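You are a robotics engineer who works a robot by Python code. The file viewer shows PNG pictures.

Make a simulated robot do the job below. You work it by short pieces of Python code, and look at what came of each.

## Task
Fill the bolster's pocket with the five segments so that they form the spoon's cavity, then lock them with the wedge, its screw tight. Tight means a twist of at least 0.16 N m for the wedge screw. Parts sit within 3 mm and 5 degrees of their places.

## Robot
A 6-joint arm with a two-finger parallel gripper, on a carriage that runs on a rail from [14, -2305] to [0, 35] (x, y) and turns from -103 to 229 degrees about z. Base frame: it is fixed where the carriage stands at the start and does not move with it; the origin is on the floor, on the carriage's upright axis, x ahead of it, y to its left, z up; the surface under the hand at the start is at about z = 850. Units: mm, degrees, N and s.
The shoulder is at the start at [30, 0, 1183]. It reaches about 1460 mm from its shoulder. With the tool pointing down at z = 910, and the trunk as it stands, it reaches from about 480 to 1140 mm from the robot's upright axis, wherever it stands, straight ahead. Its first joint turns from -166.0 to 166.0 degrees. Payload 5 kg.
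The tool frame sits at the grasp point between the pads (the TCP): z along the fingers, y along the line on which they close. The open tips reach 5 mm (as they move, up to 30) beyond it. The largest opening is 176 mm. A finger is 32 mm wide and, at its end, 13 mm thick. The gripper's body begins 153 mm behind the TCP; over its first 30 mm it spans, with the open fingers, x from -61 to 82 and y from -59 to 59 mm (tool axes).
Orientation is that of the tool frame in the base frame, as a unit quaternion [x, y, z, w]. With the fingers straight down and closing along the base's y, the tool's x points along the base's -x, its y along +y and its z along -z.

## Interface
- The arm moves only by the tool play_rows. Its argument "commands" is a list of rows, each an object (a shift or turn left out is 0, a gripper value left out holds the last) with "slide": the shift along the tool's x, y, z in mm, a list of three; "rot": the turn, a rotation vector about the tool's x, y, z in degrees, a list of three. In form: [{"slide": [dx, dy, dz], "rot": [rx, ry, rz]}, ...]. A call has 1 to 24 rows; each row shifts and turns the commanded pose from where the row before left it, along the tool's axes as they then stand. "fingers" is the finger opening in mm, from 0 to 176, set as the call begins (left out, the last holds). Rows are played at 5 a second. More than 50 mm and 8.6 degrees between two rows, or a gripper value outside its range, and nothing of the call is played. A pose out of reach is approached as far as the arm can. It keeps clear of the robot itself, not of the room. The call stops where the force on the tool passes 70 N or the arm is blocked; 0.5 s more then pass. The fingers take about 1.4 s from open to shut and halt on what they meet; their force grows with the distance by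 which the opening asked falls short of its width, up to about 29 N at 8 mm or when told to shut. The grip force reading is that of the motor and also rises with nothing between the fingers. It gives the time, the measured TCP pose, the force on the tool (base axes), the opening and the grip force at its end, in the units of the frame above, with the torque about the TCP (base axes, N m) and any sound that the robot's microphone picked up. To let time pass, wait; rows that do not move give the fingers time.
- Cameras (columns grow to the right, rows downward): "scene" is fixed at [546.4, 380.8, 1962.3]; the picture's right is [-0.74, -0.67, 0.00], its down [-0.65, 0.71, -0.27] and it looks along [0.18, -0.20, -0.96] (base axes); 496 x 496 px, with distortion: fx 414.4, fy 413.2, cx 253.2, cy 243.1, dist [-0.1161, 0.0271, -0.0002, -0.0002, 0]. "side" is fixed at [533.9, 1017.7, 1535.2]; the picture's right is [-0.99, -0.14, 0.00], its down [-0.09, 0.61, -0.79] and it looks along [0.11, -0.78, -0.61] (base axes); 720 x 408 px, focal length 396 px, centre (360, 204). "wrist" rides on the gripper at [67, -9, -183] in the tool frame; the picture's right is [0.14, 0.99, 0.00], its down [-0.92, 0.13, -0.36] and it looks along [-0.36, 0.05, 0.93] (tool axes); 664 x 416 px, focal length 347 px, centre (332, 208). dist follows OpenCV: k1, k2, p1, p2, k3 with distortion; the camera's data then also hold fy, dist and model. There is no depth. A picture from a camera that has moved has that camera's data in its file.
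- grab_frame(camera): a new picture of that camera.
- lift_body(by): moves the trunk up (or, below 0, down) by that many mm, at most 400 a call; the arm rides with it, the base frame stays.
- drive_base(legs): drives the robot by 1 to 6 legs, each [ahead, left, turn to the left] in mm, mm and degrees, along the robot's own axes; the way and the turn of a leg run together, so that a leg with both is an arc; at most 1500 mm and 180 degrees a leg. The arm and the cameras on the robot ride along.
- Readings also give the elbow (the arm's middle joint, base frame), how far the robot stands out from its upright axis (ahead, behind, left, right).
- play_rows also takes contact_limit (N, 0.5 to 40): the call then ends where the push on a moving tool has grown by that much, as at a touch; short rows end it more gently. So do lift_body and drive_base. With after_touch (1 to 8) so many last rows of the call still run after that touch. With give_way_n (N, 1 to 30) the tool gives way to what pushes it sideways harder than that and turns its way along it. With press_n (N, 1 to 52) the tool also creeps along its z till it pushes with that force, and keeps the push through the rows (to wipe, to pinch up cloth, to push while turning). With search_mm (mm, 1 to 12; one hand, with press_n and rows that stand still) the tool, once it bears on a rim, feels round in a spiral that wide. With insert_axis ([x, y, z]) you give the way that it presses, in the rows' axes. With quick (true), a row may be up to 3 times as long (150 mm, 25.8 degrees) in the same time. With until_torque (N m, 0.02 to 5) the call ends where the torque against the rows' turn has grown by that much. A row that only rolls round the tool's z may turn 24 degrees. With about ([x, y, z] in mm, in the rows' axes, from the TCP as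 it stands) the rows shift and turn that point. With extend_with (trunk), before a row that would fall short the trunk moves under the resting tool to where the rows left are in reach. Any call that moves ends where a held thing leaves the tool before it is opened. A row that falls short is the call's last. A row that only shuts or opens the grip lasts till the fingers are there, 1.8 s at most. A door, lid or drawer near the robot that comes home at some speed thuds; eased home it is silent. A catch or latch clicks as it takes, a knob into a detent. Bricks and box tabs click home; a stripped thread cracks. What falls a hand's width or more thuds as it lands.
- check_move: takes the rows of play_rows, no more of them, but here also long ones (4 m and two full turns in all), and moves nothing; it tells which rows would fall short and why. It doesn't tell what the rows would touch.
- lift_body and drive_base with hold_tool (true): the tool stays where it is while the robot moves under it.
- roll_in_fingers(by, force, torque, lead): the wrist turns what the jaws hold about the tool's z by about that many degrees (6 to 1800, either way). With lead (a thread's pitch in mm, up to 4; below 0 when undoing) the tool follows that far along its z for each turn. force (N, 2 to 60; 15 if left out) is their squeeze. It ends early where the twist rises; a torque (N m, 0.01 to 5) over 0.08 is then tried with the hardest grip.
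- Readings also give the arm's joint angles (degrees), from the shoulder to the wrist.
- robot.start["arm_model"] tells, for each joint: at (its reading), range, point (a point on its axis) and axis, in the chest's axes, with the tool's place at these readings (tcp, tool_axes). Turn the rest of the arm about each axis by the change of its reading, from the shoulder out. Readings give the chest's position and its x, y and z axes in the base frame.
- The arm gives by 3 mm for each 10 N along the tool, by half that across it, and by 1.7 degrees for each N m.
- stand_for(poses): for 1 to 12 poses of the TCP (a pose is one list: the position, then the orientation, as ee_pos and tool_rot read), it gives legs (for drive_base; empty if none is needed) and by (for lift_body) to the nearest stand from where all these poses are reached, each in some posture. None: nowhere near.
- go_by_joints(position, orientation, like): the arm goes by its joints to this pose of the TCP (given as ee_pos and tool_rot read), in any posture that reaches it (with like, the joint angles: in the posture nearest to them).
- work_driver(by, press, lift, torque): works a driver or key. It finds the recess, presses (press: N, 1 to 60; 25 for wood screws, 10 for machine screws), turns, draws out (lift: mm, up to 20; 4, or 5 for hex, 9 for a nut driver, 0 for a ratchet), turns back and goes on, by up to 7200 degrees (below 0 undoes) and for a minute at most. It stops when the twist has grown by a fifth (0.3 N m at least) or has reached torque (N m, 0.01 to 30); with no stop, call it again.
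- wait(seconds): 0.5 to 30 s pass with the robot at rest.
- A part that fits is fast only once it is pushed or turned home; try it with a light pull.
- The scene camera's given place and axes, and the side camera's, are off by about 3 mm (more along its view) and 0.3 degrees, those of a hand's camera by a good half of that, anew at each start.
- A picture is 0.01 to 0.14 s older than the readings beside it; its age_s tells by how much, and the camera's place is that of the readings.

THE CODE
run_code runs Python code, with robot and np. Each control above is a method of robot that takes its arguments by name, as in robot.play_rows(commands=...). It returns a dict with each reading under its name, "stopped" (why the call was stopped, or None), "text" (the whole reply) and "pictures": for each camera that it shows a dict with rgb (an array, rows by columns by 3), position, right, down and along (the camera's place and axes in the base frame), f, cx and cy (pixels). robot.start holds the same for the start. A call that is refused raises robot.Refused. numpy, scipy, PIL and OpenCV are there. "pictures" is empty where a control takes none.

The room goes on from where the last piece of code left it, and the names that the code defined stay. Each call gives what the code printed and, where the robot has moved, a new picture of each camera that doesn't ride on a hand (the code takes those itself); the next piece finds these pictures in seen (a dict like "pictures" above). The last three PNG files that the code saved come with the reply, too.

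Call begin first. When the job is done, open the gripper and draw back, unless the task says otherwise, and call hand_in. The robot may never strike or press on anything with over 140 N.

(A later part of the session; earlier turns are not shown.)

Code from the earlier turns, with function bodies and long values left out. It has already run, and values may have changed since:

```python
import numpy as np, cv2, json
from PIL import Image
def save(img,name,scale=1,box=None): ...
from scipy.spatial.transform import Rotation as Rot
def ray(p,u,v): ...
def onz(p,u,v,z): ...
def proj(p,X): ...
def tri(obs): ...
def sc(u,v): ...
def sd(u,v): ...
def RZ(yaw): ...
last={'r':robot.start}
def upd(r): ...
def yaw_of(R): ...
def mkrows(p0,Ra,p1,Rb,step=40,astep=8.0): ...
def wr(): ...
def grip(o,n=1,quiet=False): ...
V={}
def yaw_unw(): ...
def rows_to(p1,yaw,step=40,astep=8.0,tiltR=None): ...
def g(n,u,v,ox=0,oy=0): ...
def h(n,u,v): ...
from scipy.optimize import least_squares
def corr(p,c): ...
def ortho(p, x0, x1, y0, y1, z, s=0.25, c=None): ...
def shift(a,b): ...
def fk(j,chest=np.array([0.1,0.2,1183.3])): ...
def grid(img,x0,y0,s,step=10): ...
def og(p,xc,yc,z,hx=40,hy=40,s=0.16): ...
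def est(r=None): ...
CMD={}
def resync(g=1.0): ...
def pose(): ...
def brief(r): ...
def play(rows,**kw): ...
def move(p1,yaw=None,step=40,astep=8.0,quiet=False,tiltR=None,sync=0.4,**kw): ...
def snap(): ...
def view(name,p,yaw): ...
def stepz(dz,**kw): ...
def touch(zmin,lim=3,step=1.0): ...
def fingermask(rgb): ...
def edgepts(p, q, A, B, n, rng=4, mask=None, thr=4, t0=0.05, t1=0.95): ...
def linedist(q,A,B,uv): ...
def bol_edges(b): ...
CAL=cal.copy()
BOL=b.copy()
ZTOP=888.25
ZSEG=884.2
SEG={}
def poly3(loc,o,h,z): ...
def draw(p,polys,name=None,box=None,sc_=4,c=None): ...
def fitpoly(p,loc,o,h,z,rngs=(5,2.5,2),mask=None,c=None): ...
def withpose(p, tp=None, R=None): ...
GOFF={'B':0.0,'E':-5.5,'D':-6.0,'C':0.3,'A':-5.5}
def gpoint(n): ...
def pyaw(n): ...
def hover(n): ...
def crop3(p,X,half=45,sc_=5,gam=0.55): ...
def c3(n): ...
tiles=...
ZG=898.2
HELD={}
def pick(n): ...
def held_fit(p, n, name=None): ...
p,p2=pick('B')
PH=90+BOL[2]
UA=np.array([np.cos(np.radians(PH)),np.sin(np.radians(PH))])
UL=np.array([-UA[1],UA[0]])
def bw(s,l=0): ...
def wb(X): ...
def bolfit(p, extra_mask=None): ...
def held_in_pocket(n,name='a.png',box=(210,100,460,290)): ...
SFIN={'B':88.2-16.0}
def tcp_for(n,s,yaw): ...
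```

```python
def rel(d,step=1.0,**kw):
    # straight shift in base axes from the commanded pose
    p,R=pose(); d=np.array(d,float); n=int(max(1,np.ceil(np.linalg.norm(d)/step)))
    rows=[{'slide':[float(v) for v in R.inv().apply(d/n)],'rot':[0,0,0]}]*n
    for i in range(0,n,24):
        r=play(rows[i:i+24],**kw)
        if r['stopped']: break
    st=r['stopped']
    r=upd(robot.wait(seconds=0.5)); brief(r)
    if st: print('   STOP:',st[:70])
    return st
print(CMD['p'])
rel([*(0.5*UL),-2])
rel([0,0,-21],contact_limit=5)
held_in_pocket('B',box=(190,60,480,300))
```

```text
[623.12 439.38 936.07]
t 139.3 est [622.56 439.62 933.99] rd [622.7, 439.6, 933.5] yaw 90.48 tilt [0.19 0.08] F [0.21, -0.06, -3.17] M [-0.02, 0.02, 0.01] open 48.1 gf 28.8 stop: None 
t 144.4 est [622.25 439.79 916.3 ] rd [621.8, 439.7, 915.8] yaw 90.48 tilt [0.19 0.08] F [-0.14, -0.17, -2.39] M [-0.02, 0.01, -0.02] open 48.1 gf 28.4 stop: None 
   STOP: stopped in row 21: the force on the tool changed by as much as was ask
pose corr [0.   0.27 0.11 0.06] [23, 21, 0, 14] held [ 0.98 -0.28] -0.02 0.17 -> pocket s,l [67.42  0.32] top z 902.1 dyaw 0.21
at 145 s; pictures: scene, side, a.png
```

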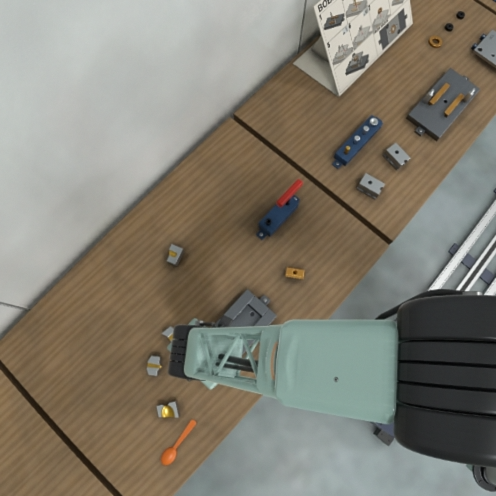

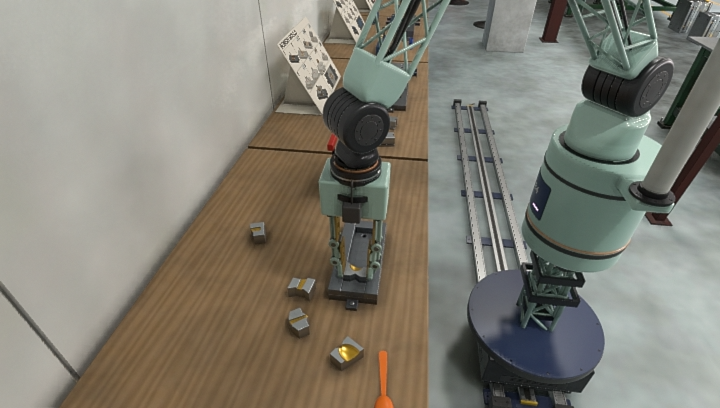

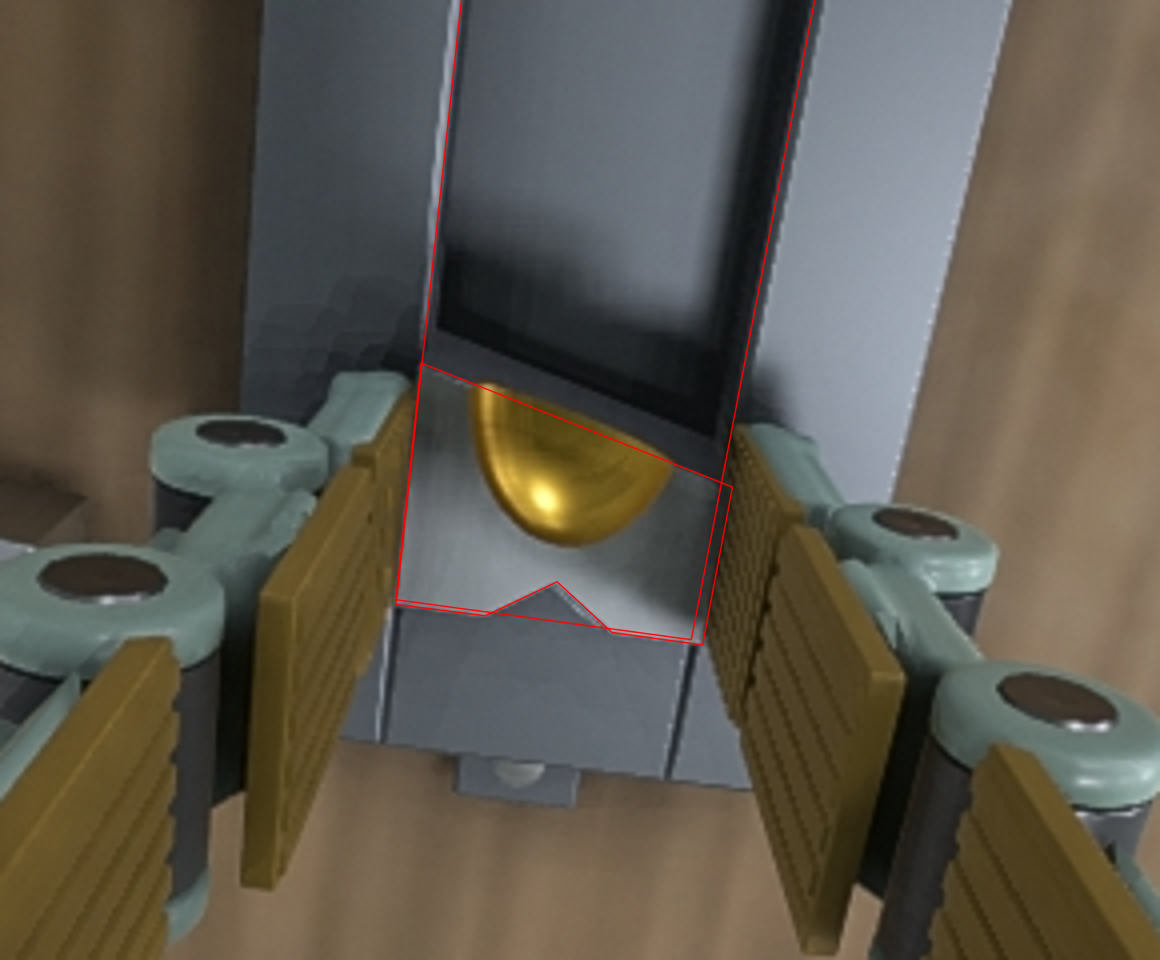

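```python
rel([*(9*UA),0],step=0.7,contact_limit=6)
held_in_pocket('B',box=(190,60,480,300))
```

```text
t 148.1 est [622.14 444.77 916.49] rd [622.1, 444.8, 915.9] yaw 90.44 tilt [ 0.04 -0.22] F [-0.01, -0.57, -3.3] M [-0.03, 0.01, -0.01] open 48.1 gf 28.7 stop: None 
   STOP: stopped in row 11: the force on the tool changed by as much as was ask
pose corr [0.42 0.61 0.48 0.14] [23, 21, 0, 14] held [ 0.99 -0.33] 0.0 0.21 -> pocket s,l [72.53  0.18] top z 902.0 dyaw 0.18
at 149 s; pictures: scene, side, a.png
```

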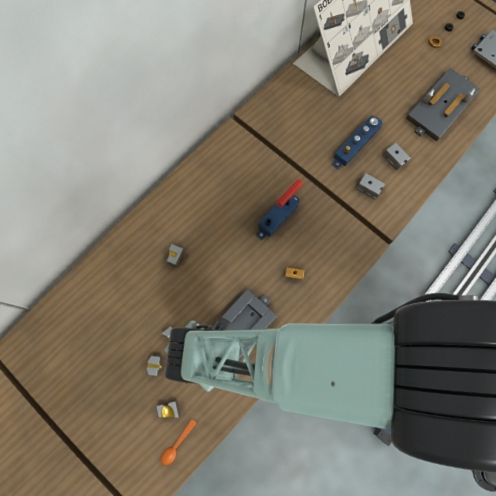

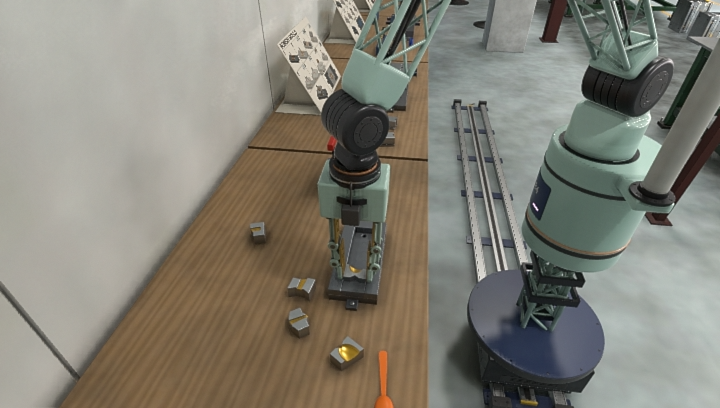

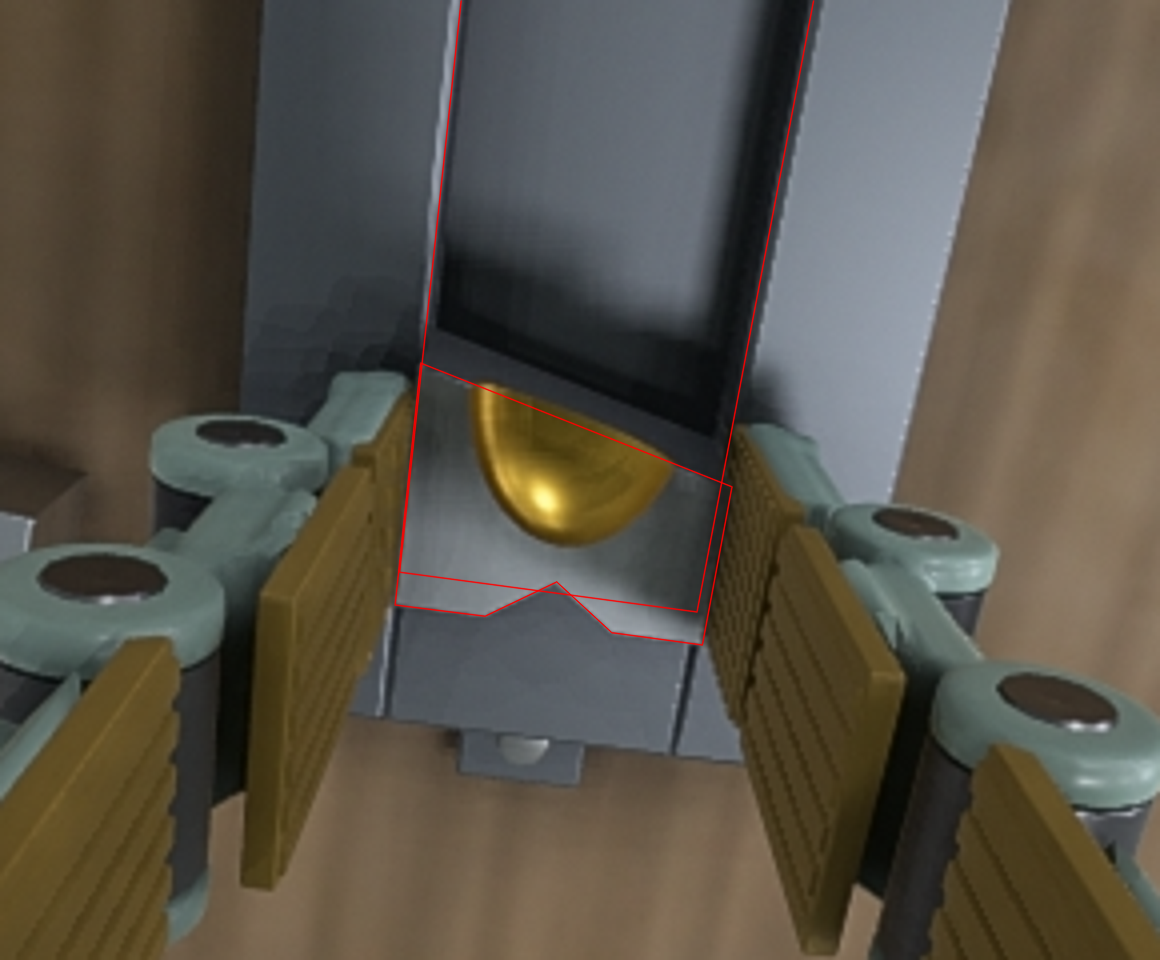

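```python
def release(op=62):
    rel([0,0,-1.0],step=0.5)
    grip(op); 
    p,R=pose()
    move([p[0],p[1],p[2]+16],step=4,sync=0,quiet=True)
    move([p[0],p[1],965],step=20)
release()
SFIN.update(B=72.5,E=39.5,D=11.8,C=-16.4,A=-48.7)
hover('E')
```

```text
t 149.5 est [622.04 444.92 915.79] rd [622.1, 444.8, 915.8] yaw 90.45 tilt [ 0.01 -0.18] F [0.02, -0.58, -0.69] M [0.0, 0.05, -0.03] open 48.1 gf 28.4 stop: None 
t 150.1 est [622.26 445.13 914.99] rd [622.7, 445.0, 914.2] yaw 90.47 tilt [-0.02 -0.14] F [-0.16, -0.14, 0.04] M [0.02, 0.01, 0.0] open 62.4 gf 0.1 stop: None 
t 152.7 est [621.88 444.33 964.98] rd [622.1, 443.6, 964.9] yaw 90.46 tilt [-0.02 -0.15] F [0.05, -0.32, -0.06] M [-0.01, -0.01, 0.02] open 62.4 gf 0.0 stop: None 
t 155.2 est [619.83 616.95 960.74] rd [619.9, 616.8, 960.6] yaw 146.79 tilt [0.14 0.14] F [0.13, 0.12, -0.12] M [-0.03, 0.04, 0.01] open 62.4 gf 0.2 stop: None 
t 157.3 est [620.69 615.95 922.11] rd [620.7, 616.0, 921.8] yaw 146.69 tilt [0.14 0.14] F [0.13, 0.45, -0.04] M [0.01, -0.01, 0.01] open 70.1 gf 0.1 stop: None 
fit [615.05 619.54] 146.6200105192339 0.0853774779949903 was [614.84 619.78] 146.9
grasp point minus tcp [-1.04  0.56]
at 158 s; pictures: scene, side, a.png
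```

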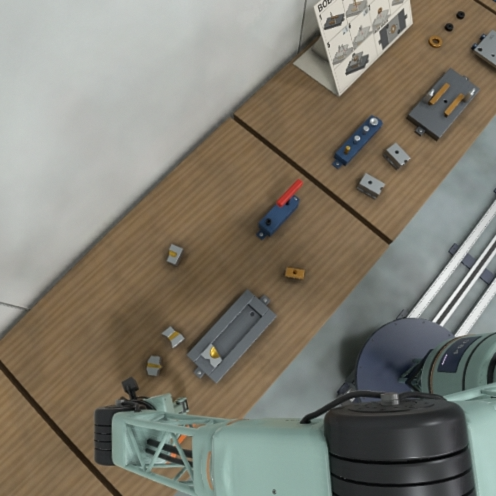

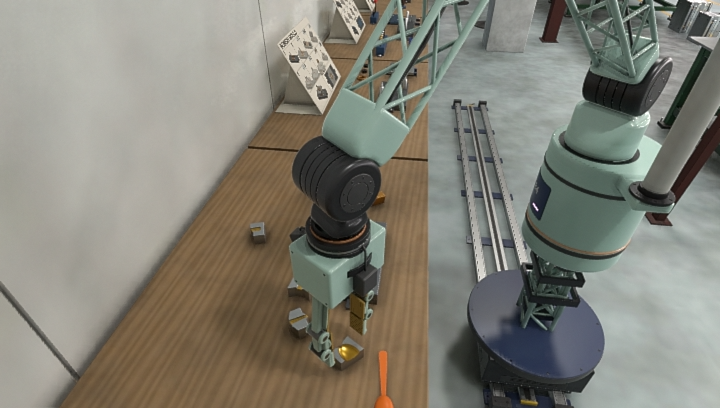

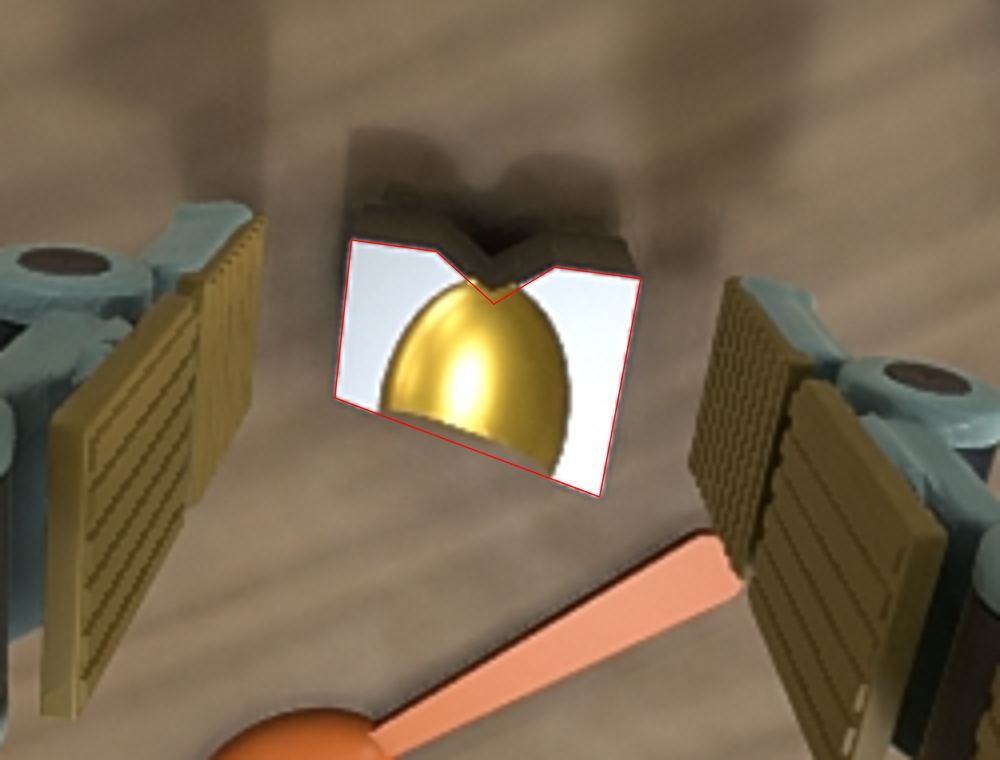

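```python
def fetch(n,gap=5):
    p,p2=pick(n)
    f1,f2=held_fit(p,n),held_fit(p2,n); print(f1,f2)
    assert 46<last['r']['opening']<50
    HELD['o_'+n]=f2[0]
    yw=PH-180 if n=='D' else PH
    t=tcp_for(n,SFIN[n]-gap,yw)
    move([*t,965],yw,step=30,astep=6)
    move([*t,951],yw,step=8)
    return held_in_pocket(n,box=(190,60,480,300))
fetch('E')
```

```text
t 159.9 est [620.31 616.67 897.98] rd [620.0, 617.5, 898.5] yaw 146.69 tilt [0.07 0.07] F [0.24, 0.01, -0.19] M [0.02, -0.02, -0.01] open 70.1 gf 0.1 stop: None 
t 160.9 est [620.18 616.54 898.44] rd [619.8, 617.3, 898.5] yaw 146.69 tilt [0.14 0.14] F [-0.17, -0.25, -0.22] M [0.06, -0.04, -0.04] open 48.3 gf 27.8 stop: None 
t 161.6 est [620.18 616.54 898.44] rd [619.8, 617.3, 898.5] yaw 146.69 tilt [0.14 0.14] F [-0.28, 0.12, 0.44] M [0.0, 0.04, -0.01] open 48.3 gf 28.4 stop: None 
t 163.2 est [620.   617.16 909.97] rd [619.9, 617.4, 910.0] yaw 146.77 tilt [0.18 0.1 ] F [-0.3, 0.6, -2.9] M [0.0, -0.03, 0.02] open 48.3 gf 28.1 stop: None 
t 164.3 est [619.63 616.44 964.62] rd [619.7, 615.9, 964.0] yaw 146.69 tilt [0.14 0.14] F [1.4, 0.0, -3.2] M [-0.04, 0.01, -0.03] open 48.3 gf 28.5 stop: None 
t 164.8 est [619.98 616.46 964.83] rd [619.8, 616.0, 964.3] yaw 146.77 tilt [0.25 0.17] F [0.12, -0.51, -3.08] M [-0.01, 0.05, -0.01] open 48.3 gf 28.4 stop: None 
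(array([ 7.03, -0.4 ]), np.float64(0.025577166486276268), 0.13900491378101348) (array([ 7.07, -0.41]), np.float64(-0.059073100781155734), 0.13339592262161973)
t 167.8 est [624.63 401.18 964.98] rd [624.5, 401.6, 964.8] yaw 90.38 tilt [-0.06 -0.1 ] F [0.28, -0.1, -3.26] M [-0.03, -0.01, 0.03] open 48.3 gf 28.4 stop: None 
t 169.2 est [622.96 400.94 950.79] rd [622.5, 400.4, 950.9] yaw 90.48 tilt [-0.06 -0.1 ] F [0.17, 0.01, -3.2] M [-0.05, 0.02, 0.01] open 48.3 gf 28.6 stop: None 
pose corr [ 0.19  0.66 -0.08 -0.02] [34, 23, 0, 17] held [ 6.64 -0.24] -0.4 0.24 -> pocket s,l [34.63 -0.27] top z 936.2 dyaw -0.25
at 170 s; pictures: scene, side, a.png
```

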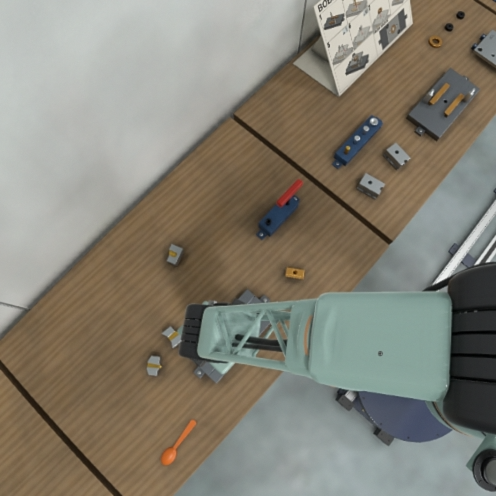

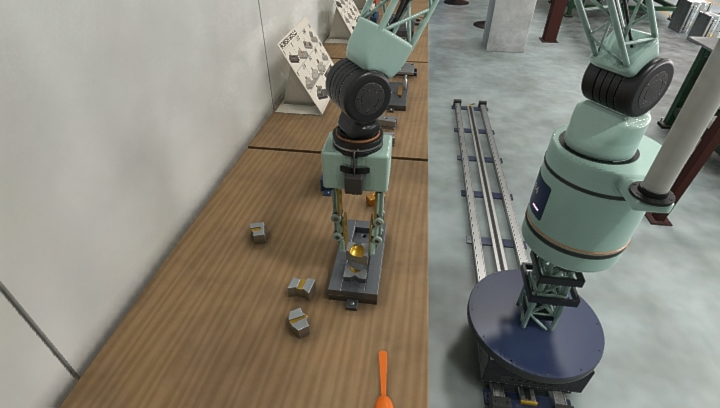

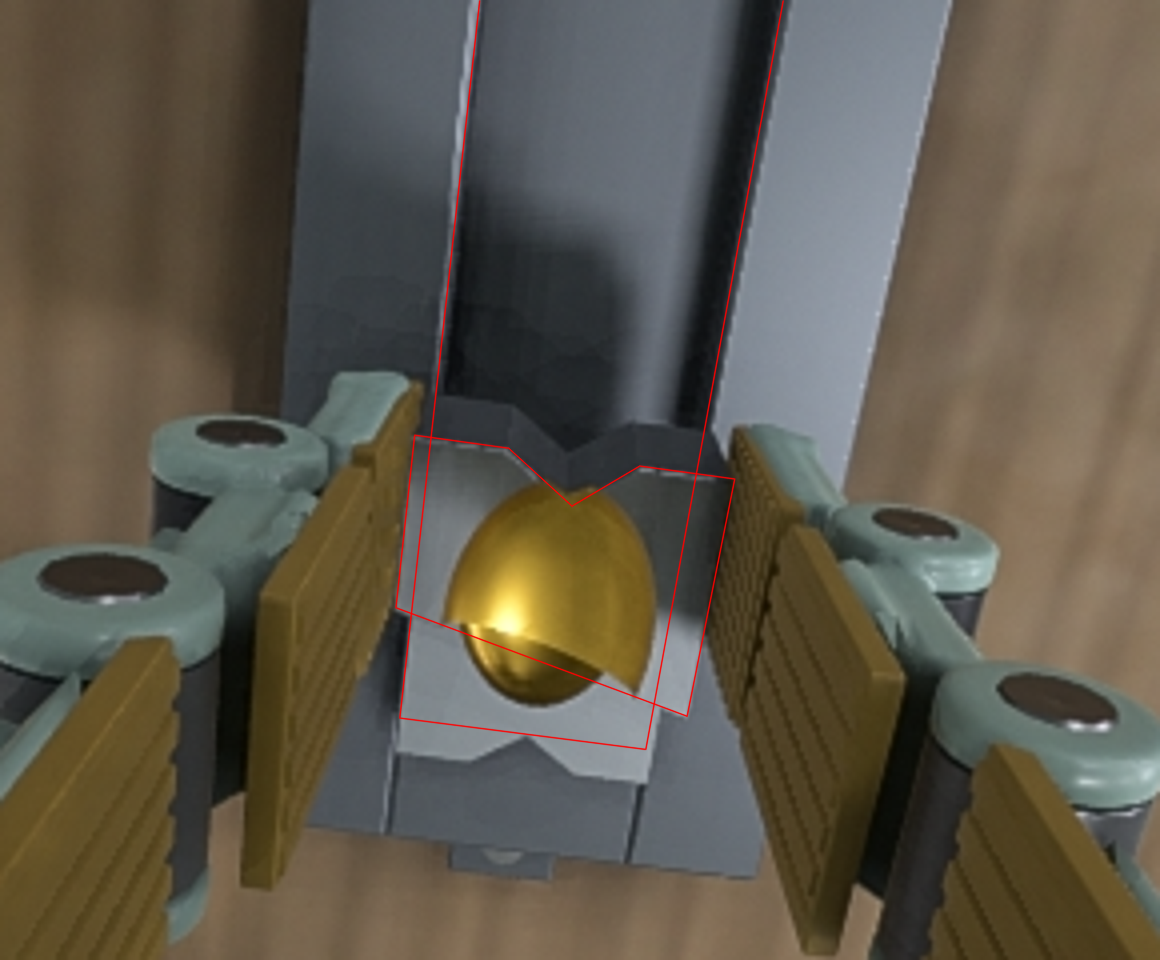

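```python
def lower(n):
    st=rel([0,0,935.5-pose()[0][2]],step=2,contact_limit=4)
    assert not st
    sl,z,dy=held_in_pocket(n,None)
    if abs(sl[1])>0.35: rel([*(-0.8*sl[1]*UL),-1])
    st=rel([0,0,913.0-pose()[0][2]],contact_limit=5)
    sl,z,dy=held_in_pocket(n,box=(190,60,480,300))
    return st and z<903.3
def home(n,d=9):
    rel([*(d*UA),0],step=0.7,contact_limit=7)
    return held_in_pocket(n,box=(190,60,480,300))
if lower('E'): home('E')
```

```text
t 172.2 est [623.11 400.93 935.14] rd [623.0, 400.5, 934.8] yaw 90.38 tilt [-0.06 -0.1 ] F [-0.04, -0.03, -2.91] M [-0.02, 0.01, -0.01] open 48.3 gf 28.3 stop: None 
pose corr [-0.46  0.71  0.42  0.09] [25, 22, 0, 16] held [ 6.64 -0.25] -0.34 0.21 -> pocket s,l [34.62  0.23] top z 921.0 dyaw -0.18
t 178.2 est [623.02 401.63 916.29] rd [623.0, 402.1, 916.0] yaw 90.38 tilt [-0.06 -0.1 ] F [-0.05, 0.12, -2.46] M [0.01, -0.02, 0.0] open 48.3 gf 28.7 stop: None 
   STOP: stopped in row 22: the force on the tool changed by as much as was ask
pose corr [-0.32 -0.87  0.06  0.24] [23, 27, 0, 20] held [ 6.7  -0.29] -0.39 0.18 -> pocket s,l [33.8   0.16] top z 901.8 dyaw -0.08
t 182.2 est [622.49 406.38 916.42] rd [622.7, 406.4, 915.7] yaw 90.37 tilt [-0.11 -0.19] F [-0.09, -2.01, -2.92] M [-0.05, 0.01, 0.03] open 48.3 gf 28.9 stop: None 
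   STOP: stopped in row 12: the force on the tool changed by as much as was ask
pose corr [-0.11 -0.04  0.17  0.21] [23, 26, 0, 16] held [ 6.72 -0.28] -0.33 0.18 -> pocket s,l [39.38  0.48] top z 902.0 dyaw -0.06
at 183 s; pictures: scene, side, a.png
```

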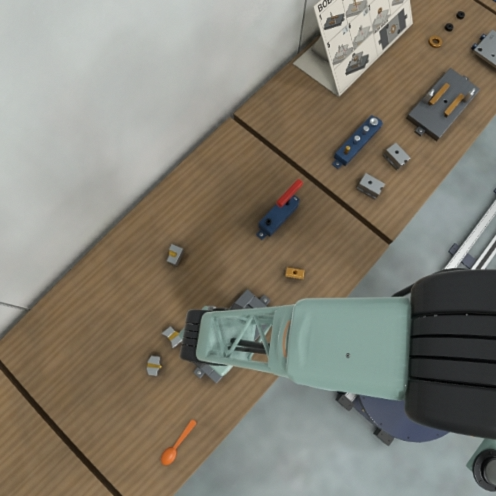

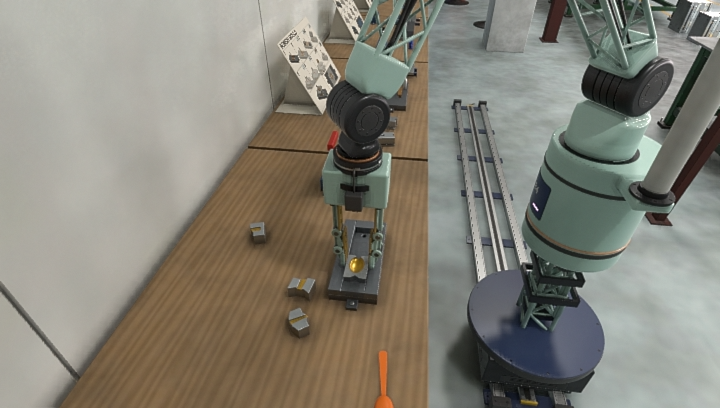

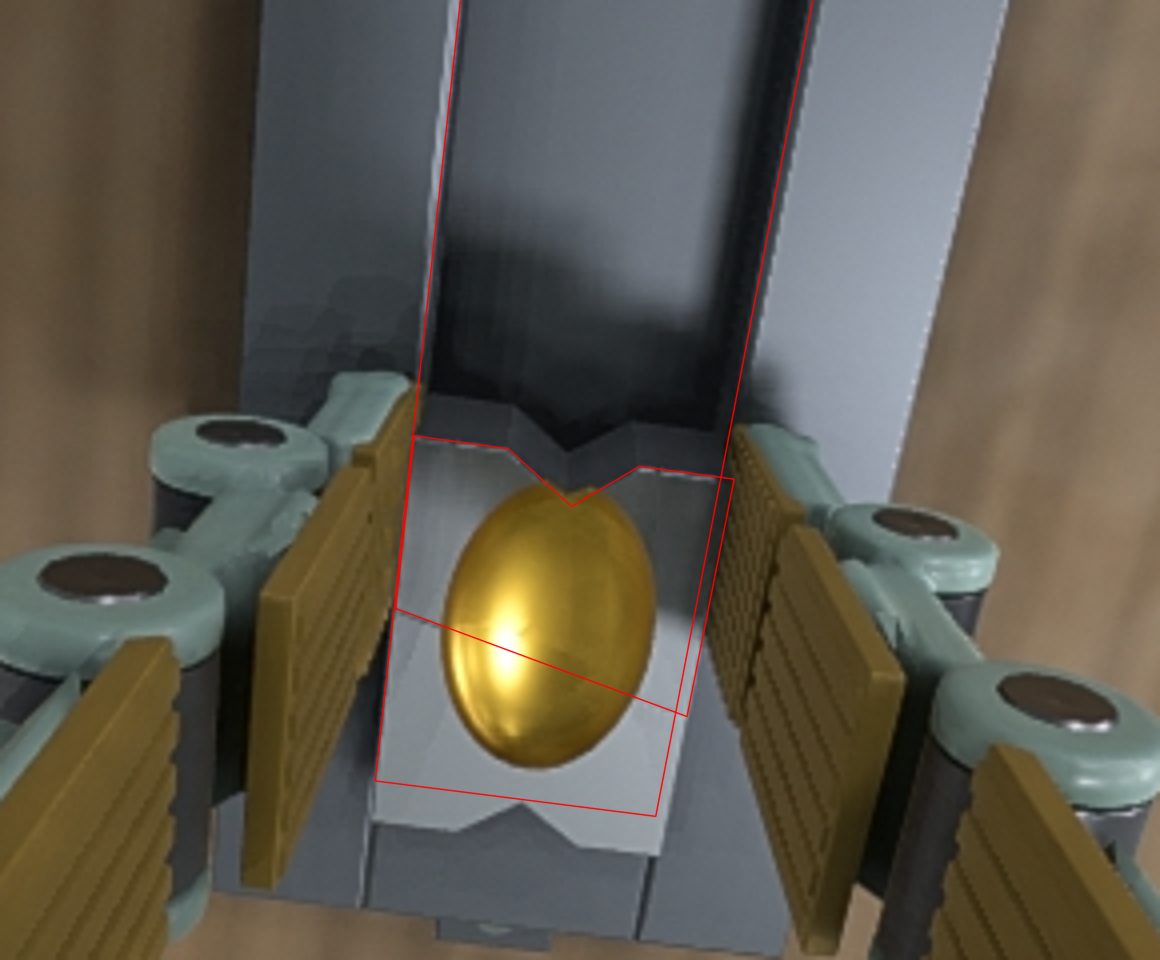

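```python
release()
hover('D')
```

```text
t 183.6 est [622.56 406.58 916.09] rd [622.7, 406.3, 915.5] yaw 90.48 tilt [ 0.02 -0.04] F [-0.56, -0.5, -1.02] M [0.01, -0.05, 0.04] open 48.3 gf 28.5 stop: None 
t 184.4 est [622.84 406.56 915.79] rd [622.6, 405.8, 915.7] yaw 90.48 tilt [ 0.02 -0.04] F [-0.56, -0.63, 0.22] M [-0.02, 0.02, -0.01] open 62.5 gf 0.0 stop: None 
t 187.0 est [622.48 406.71 964.31] rd [622.1, 406.3, 963.7] yaw 90.48 tilt [ 0.03 -0.05] F [0.01, 0.14, 0.05] M [-0.05, -0.02, 0.0] open 62.5 gf 0.0 stop: None 
t 189.5 est [721.99 568.66 960.31] rd [722.2, 568.4, 960.3] yaw 34.33 tilt [-0.13 -0.01] F [0.0, -0.15, -0.08] M [-0.01, -0.01, -0.03] open 62.5 gf 0.1 stop: None 
t 191.6 est [721.84 569.5  922.34] rd [721.8, 569.5, 923.0] yaw 34.25 tilt [0.06 0.23] F [0.02, 0.01, 0.18] M [0.02, 0.02, 0.0] open 70.5 gf 0.1 stop: None 
fit [715.9  565.33] -145.5596272454256 0.19362145127994035 was [716.6  565.33] -145.6
grasp point minus tcp [-1.17 -0.92]
at 192 s; pictures: scene, side, a.png
```

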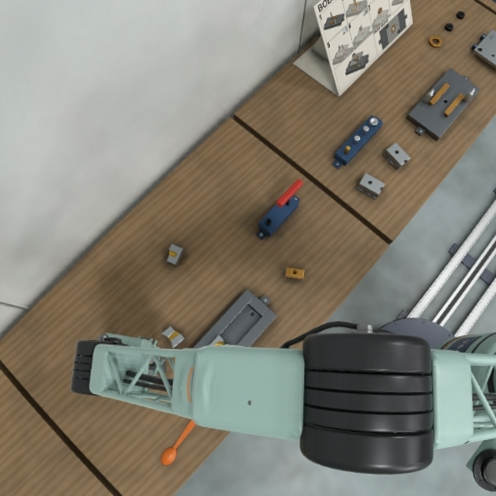

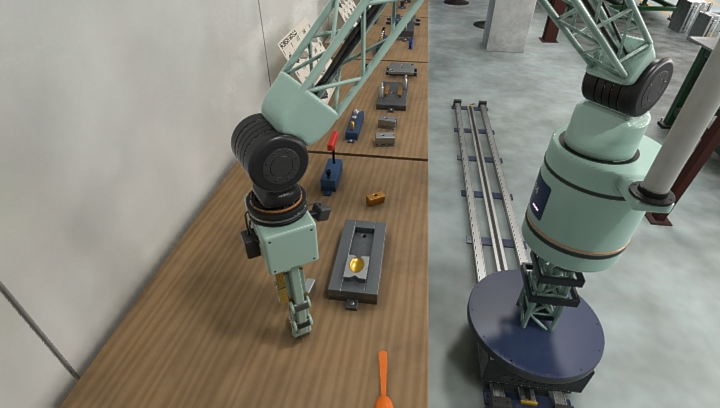

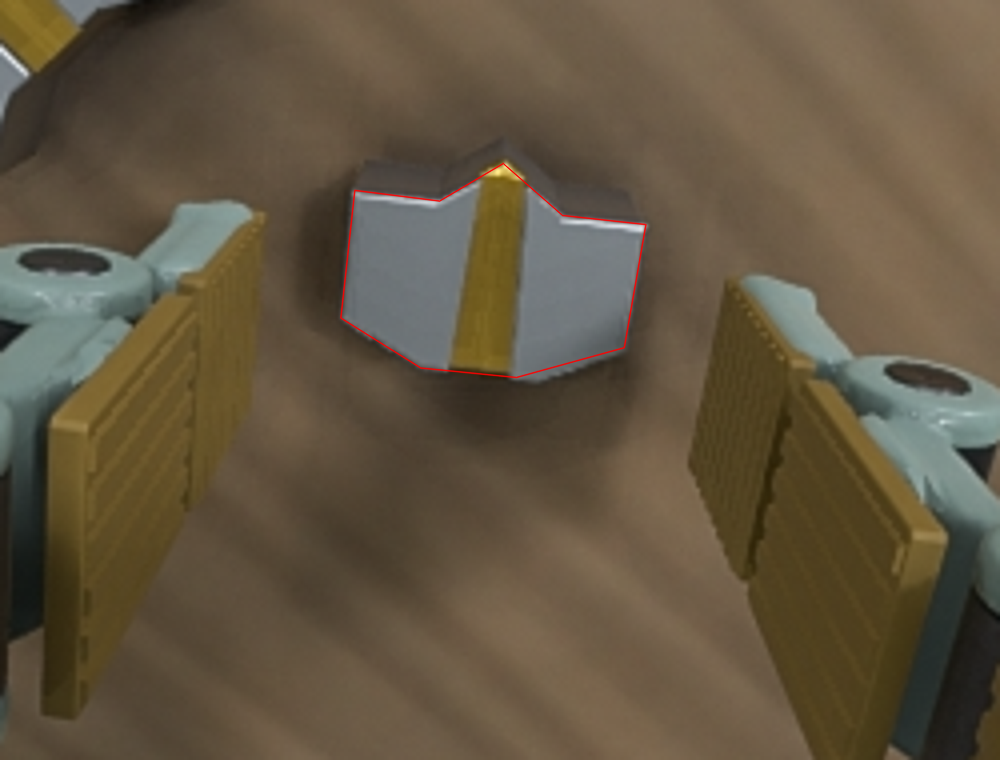

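```python
GOFF['D']=-7.3
fetch('D')
```

```text
t 194.3 est [721.84 569.19 897.72] rd [721.9, 569.0, 897.5] yaw 34.25 tilt [0.07 0.23] F [-0.06, -0.32, 0.5] M [0.02, 0.04, 0.01] open 70.5 gf 0.1 stop: None 
t 195.3 est [721.96 569.09 897.72] rd [721.9, 569.1, 897.5] yaw 34.32 tilt [0.11 0.18] F [-0.16, 0.26, 0.1] M [-0.03, 0.03, -0.01] open 48.0 gf 28.4 stop: None 
t 196.0 est [721.96 569.09 897.72] rd [721.9, 569.1, 897.5] yaw 34.32 tilt [0.11 0.18] F [0.16, 0.23, 0.42] M [0.03, 0.01, 0.01] open 48.0 gf 28.8 stop: None 
t 197.8 est [722.38 568.92 910.68] rd [722.7, 568.8, 910.3] yaw 34.32 tilt [0.11 0.18] F [-0.1, 0.0, -4.0] M [0.01, -0.03, -0.02] open 48.0 gf 28.3 stop: None 
t 198.8 est [722.13 569.05 965.38] rd [722.2, 569.0, 965.5] yaw 34.33 tilt [0.1  0.18] F [-0.4, 0.9, -3.8] M [-0.02, 0.06, 0.01] open 48.0 gf 28.0 stop: None 
t 199.3 est [722.08 569.   965.53] rd [722.3, 569.0, 965.8] yaw 34.33 tilt [0.1  0.18] F [-0.08, 0.06, -3.21] M [-0.01, 0.0, 0.03] open 48.0 gf 28.4 stop: None 
(array([-7.64,  0.07]), np.float64(179.63593587299343), 0.37140178946374636) (array([-7.63,  0.11]), np.float64(179.58954930210254), 0.40487508274263406)
t 204.4 est [624.28 372.35 965.52] rd [624.3, 372.5, 964.9] yaw -89.38 tilt [0.03 0.14] F [0.13, 0.2, -2.99] M [-0.02, -0.05, 0.01] open 48.0 gf 29.0 stop: None 
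t 205.7 est [623.5  372.42 950.98] rd [623.7, 371.9, 950.7] yaw -89.78 tilt [-0.06  0.08] F [0.28, -0.3, -2.87] M [-0.01, 0.0, 0.01] open 48.0 gf 27.9 stop: None 
pose corr [ 1.3  -0.41  0.58  0.04] [28, 29, 20, 0] held [-7.7 -1.1] 178.87 0.45 -> pocket s,l [ 6.08 -0.44] top z 938.0 dyaw -1.18
at 206 s; pictures: scene, side, a.png
```

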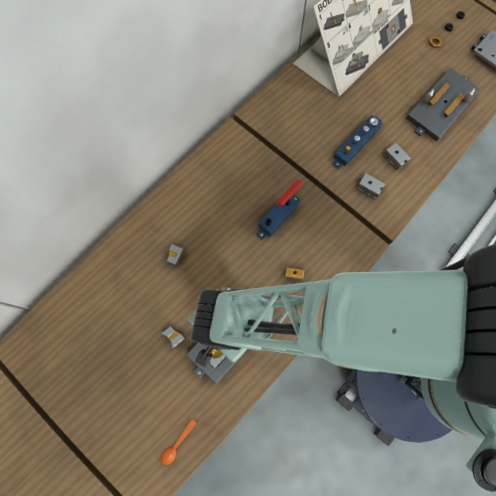

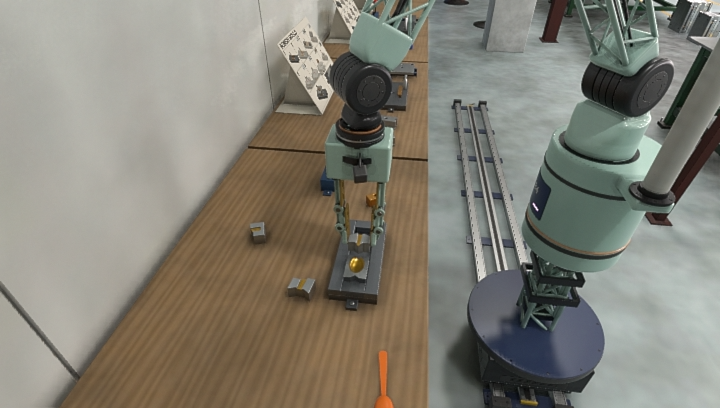

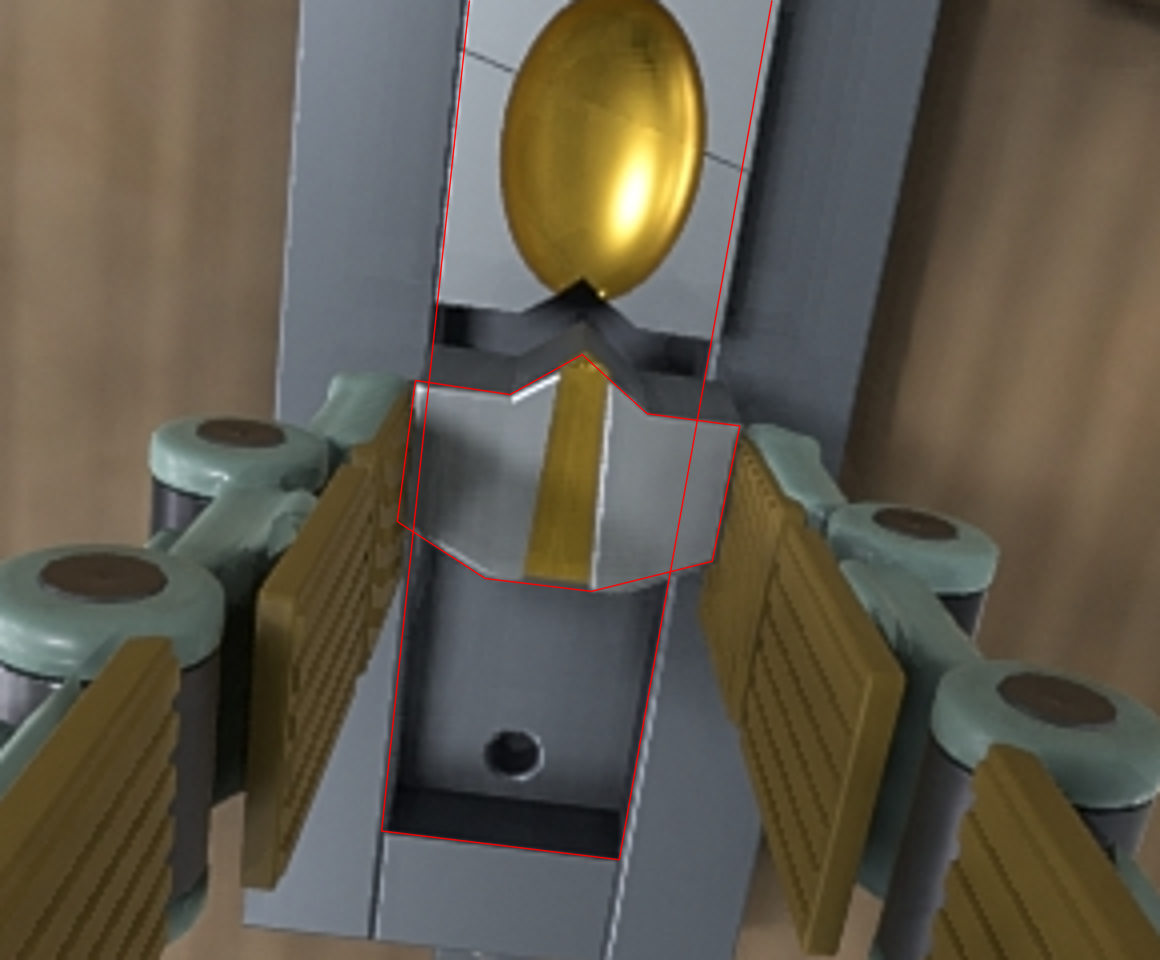

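```python
rel([*(0.7*UL),935.0-pose()[0][2]],step=2,contact_limit=4)
held_in_pocket('D',name='b.png',box=(190,60,480,300))
st=rel([0,0,912.6-pose()[0][2]],contact_limit=5)
held_in_pocket('D',box=(190,60,480,300))
```

```text
t 209.0 est [622.62 372.6  934.48] rd [622.1, 372.4, 934.2] yaw -89.78 tilt [0.03 0.13] F [0.12, -0.16, -2.95] M [0.0, -0.05, -0.03] open 48.0 gf 28.1 stop: None 
pose corr [ 1.01 -0.98  0.09 -0.05] [29, 28, 19, 0] held [-7.65 -1.01] 179.31 0.41 -> pocket s,l [5.67 0.62] top z 921.1 dyaw -0.83
t 214.9 est [622.92 372.66 916.43] rd [622.3, 372.3, 916.1] yaw -89.78 tilt [0.04 0.12] F [-0.43, 0.06, -2.81] M [-0.02, 0.01, 0.0] open 48.0 gf 28.4 stop: None 
   STOP: stopped in row 22: the force on the tool changed by as much as was ask
pose corr [ 1.01 -0.43  0.02 -0.04] [31, 29, 20, 0] held [-7.6  -0.56] 179.42 0.48 -> pocket s,l [ 6.21 -0.14] top z 902.9 dyaw -0.71
at 215 s; pictures: scene, side, b.png, a.png
```

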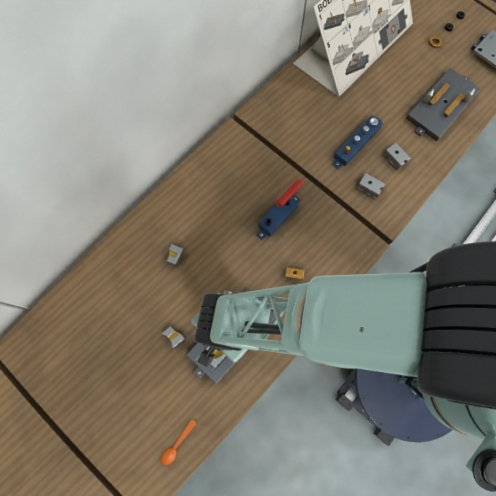

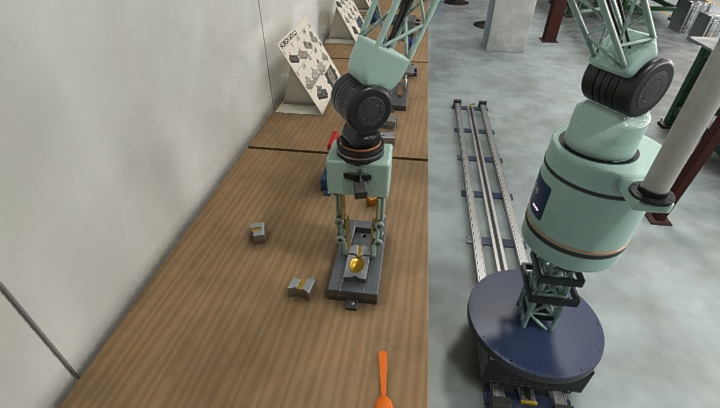

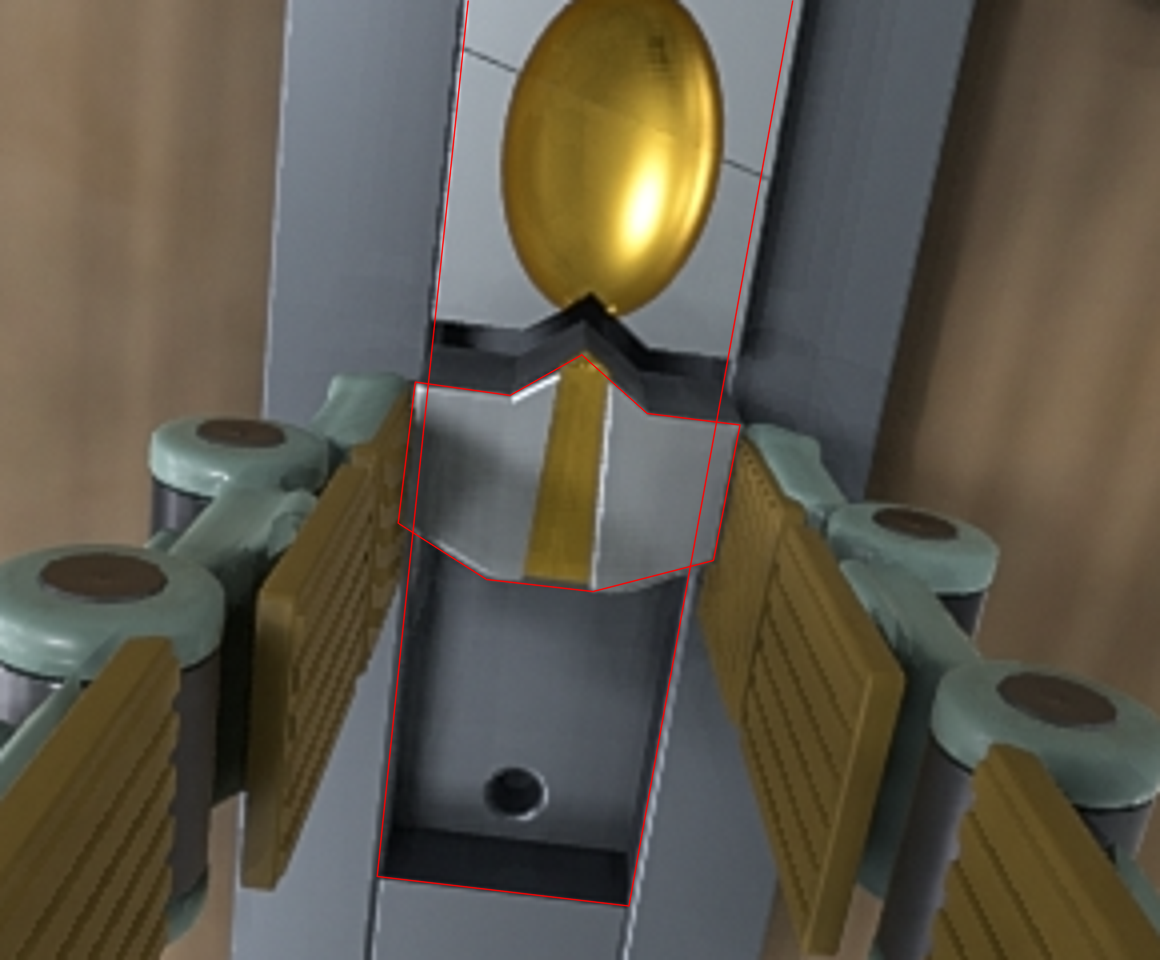

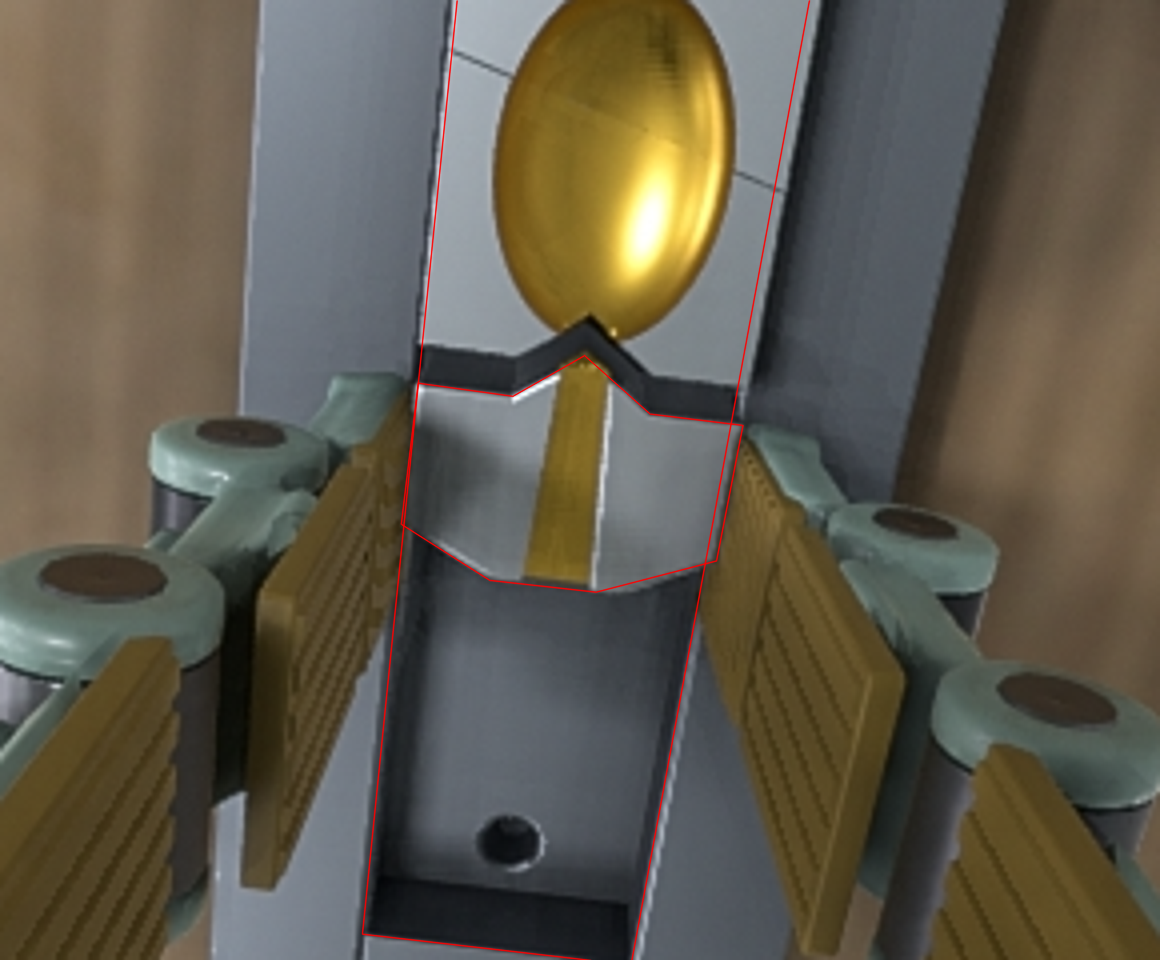

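```python
home('D',10)
```

```text
t 219.1 est [622.64 378.54 916.69] rd [622.0, 378.3, 916.1] yaw -89.93 tilt [ 0.13 -0.02] F [1.11, -2.76, -2.96] M [-0.06, 0.0, -0.05] open 48.0 gf 28.5 stop: None 
   STOP: stopped in row 13: the force on the tool changed by as much as was ask
pose corr [ 0.67 -0.76  0.11 -0.12] [33, 29, 20, 0] held [-7.75 -0.42] 180.49 0.85 -> pocket s,l [11.94  0.26] top z 903.3 dyaw 0.14
at 220 s; pictures: scene, side, a.png
```

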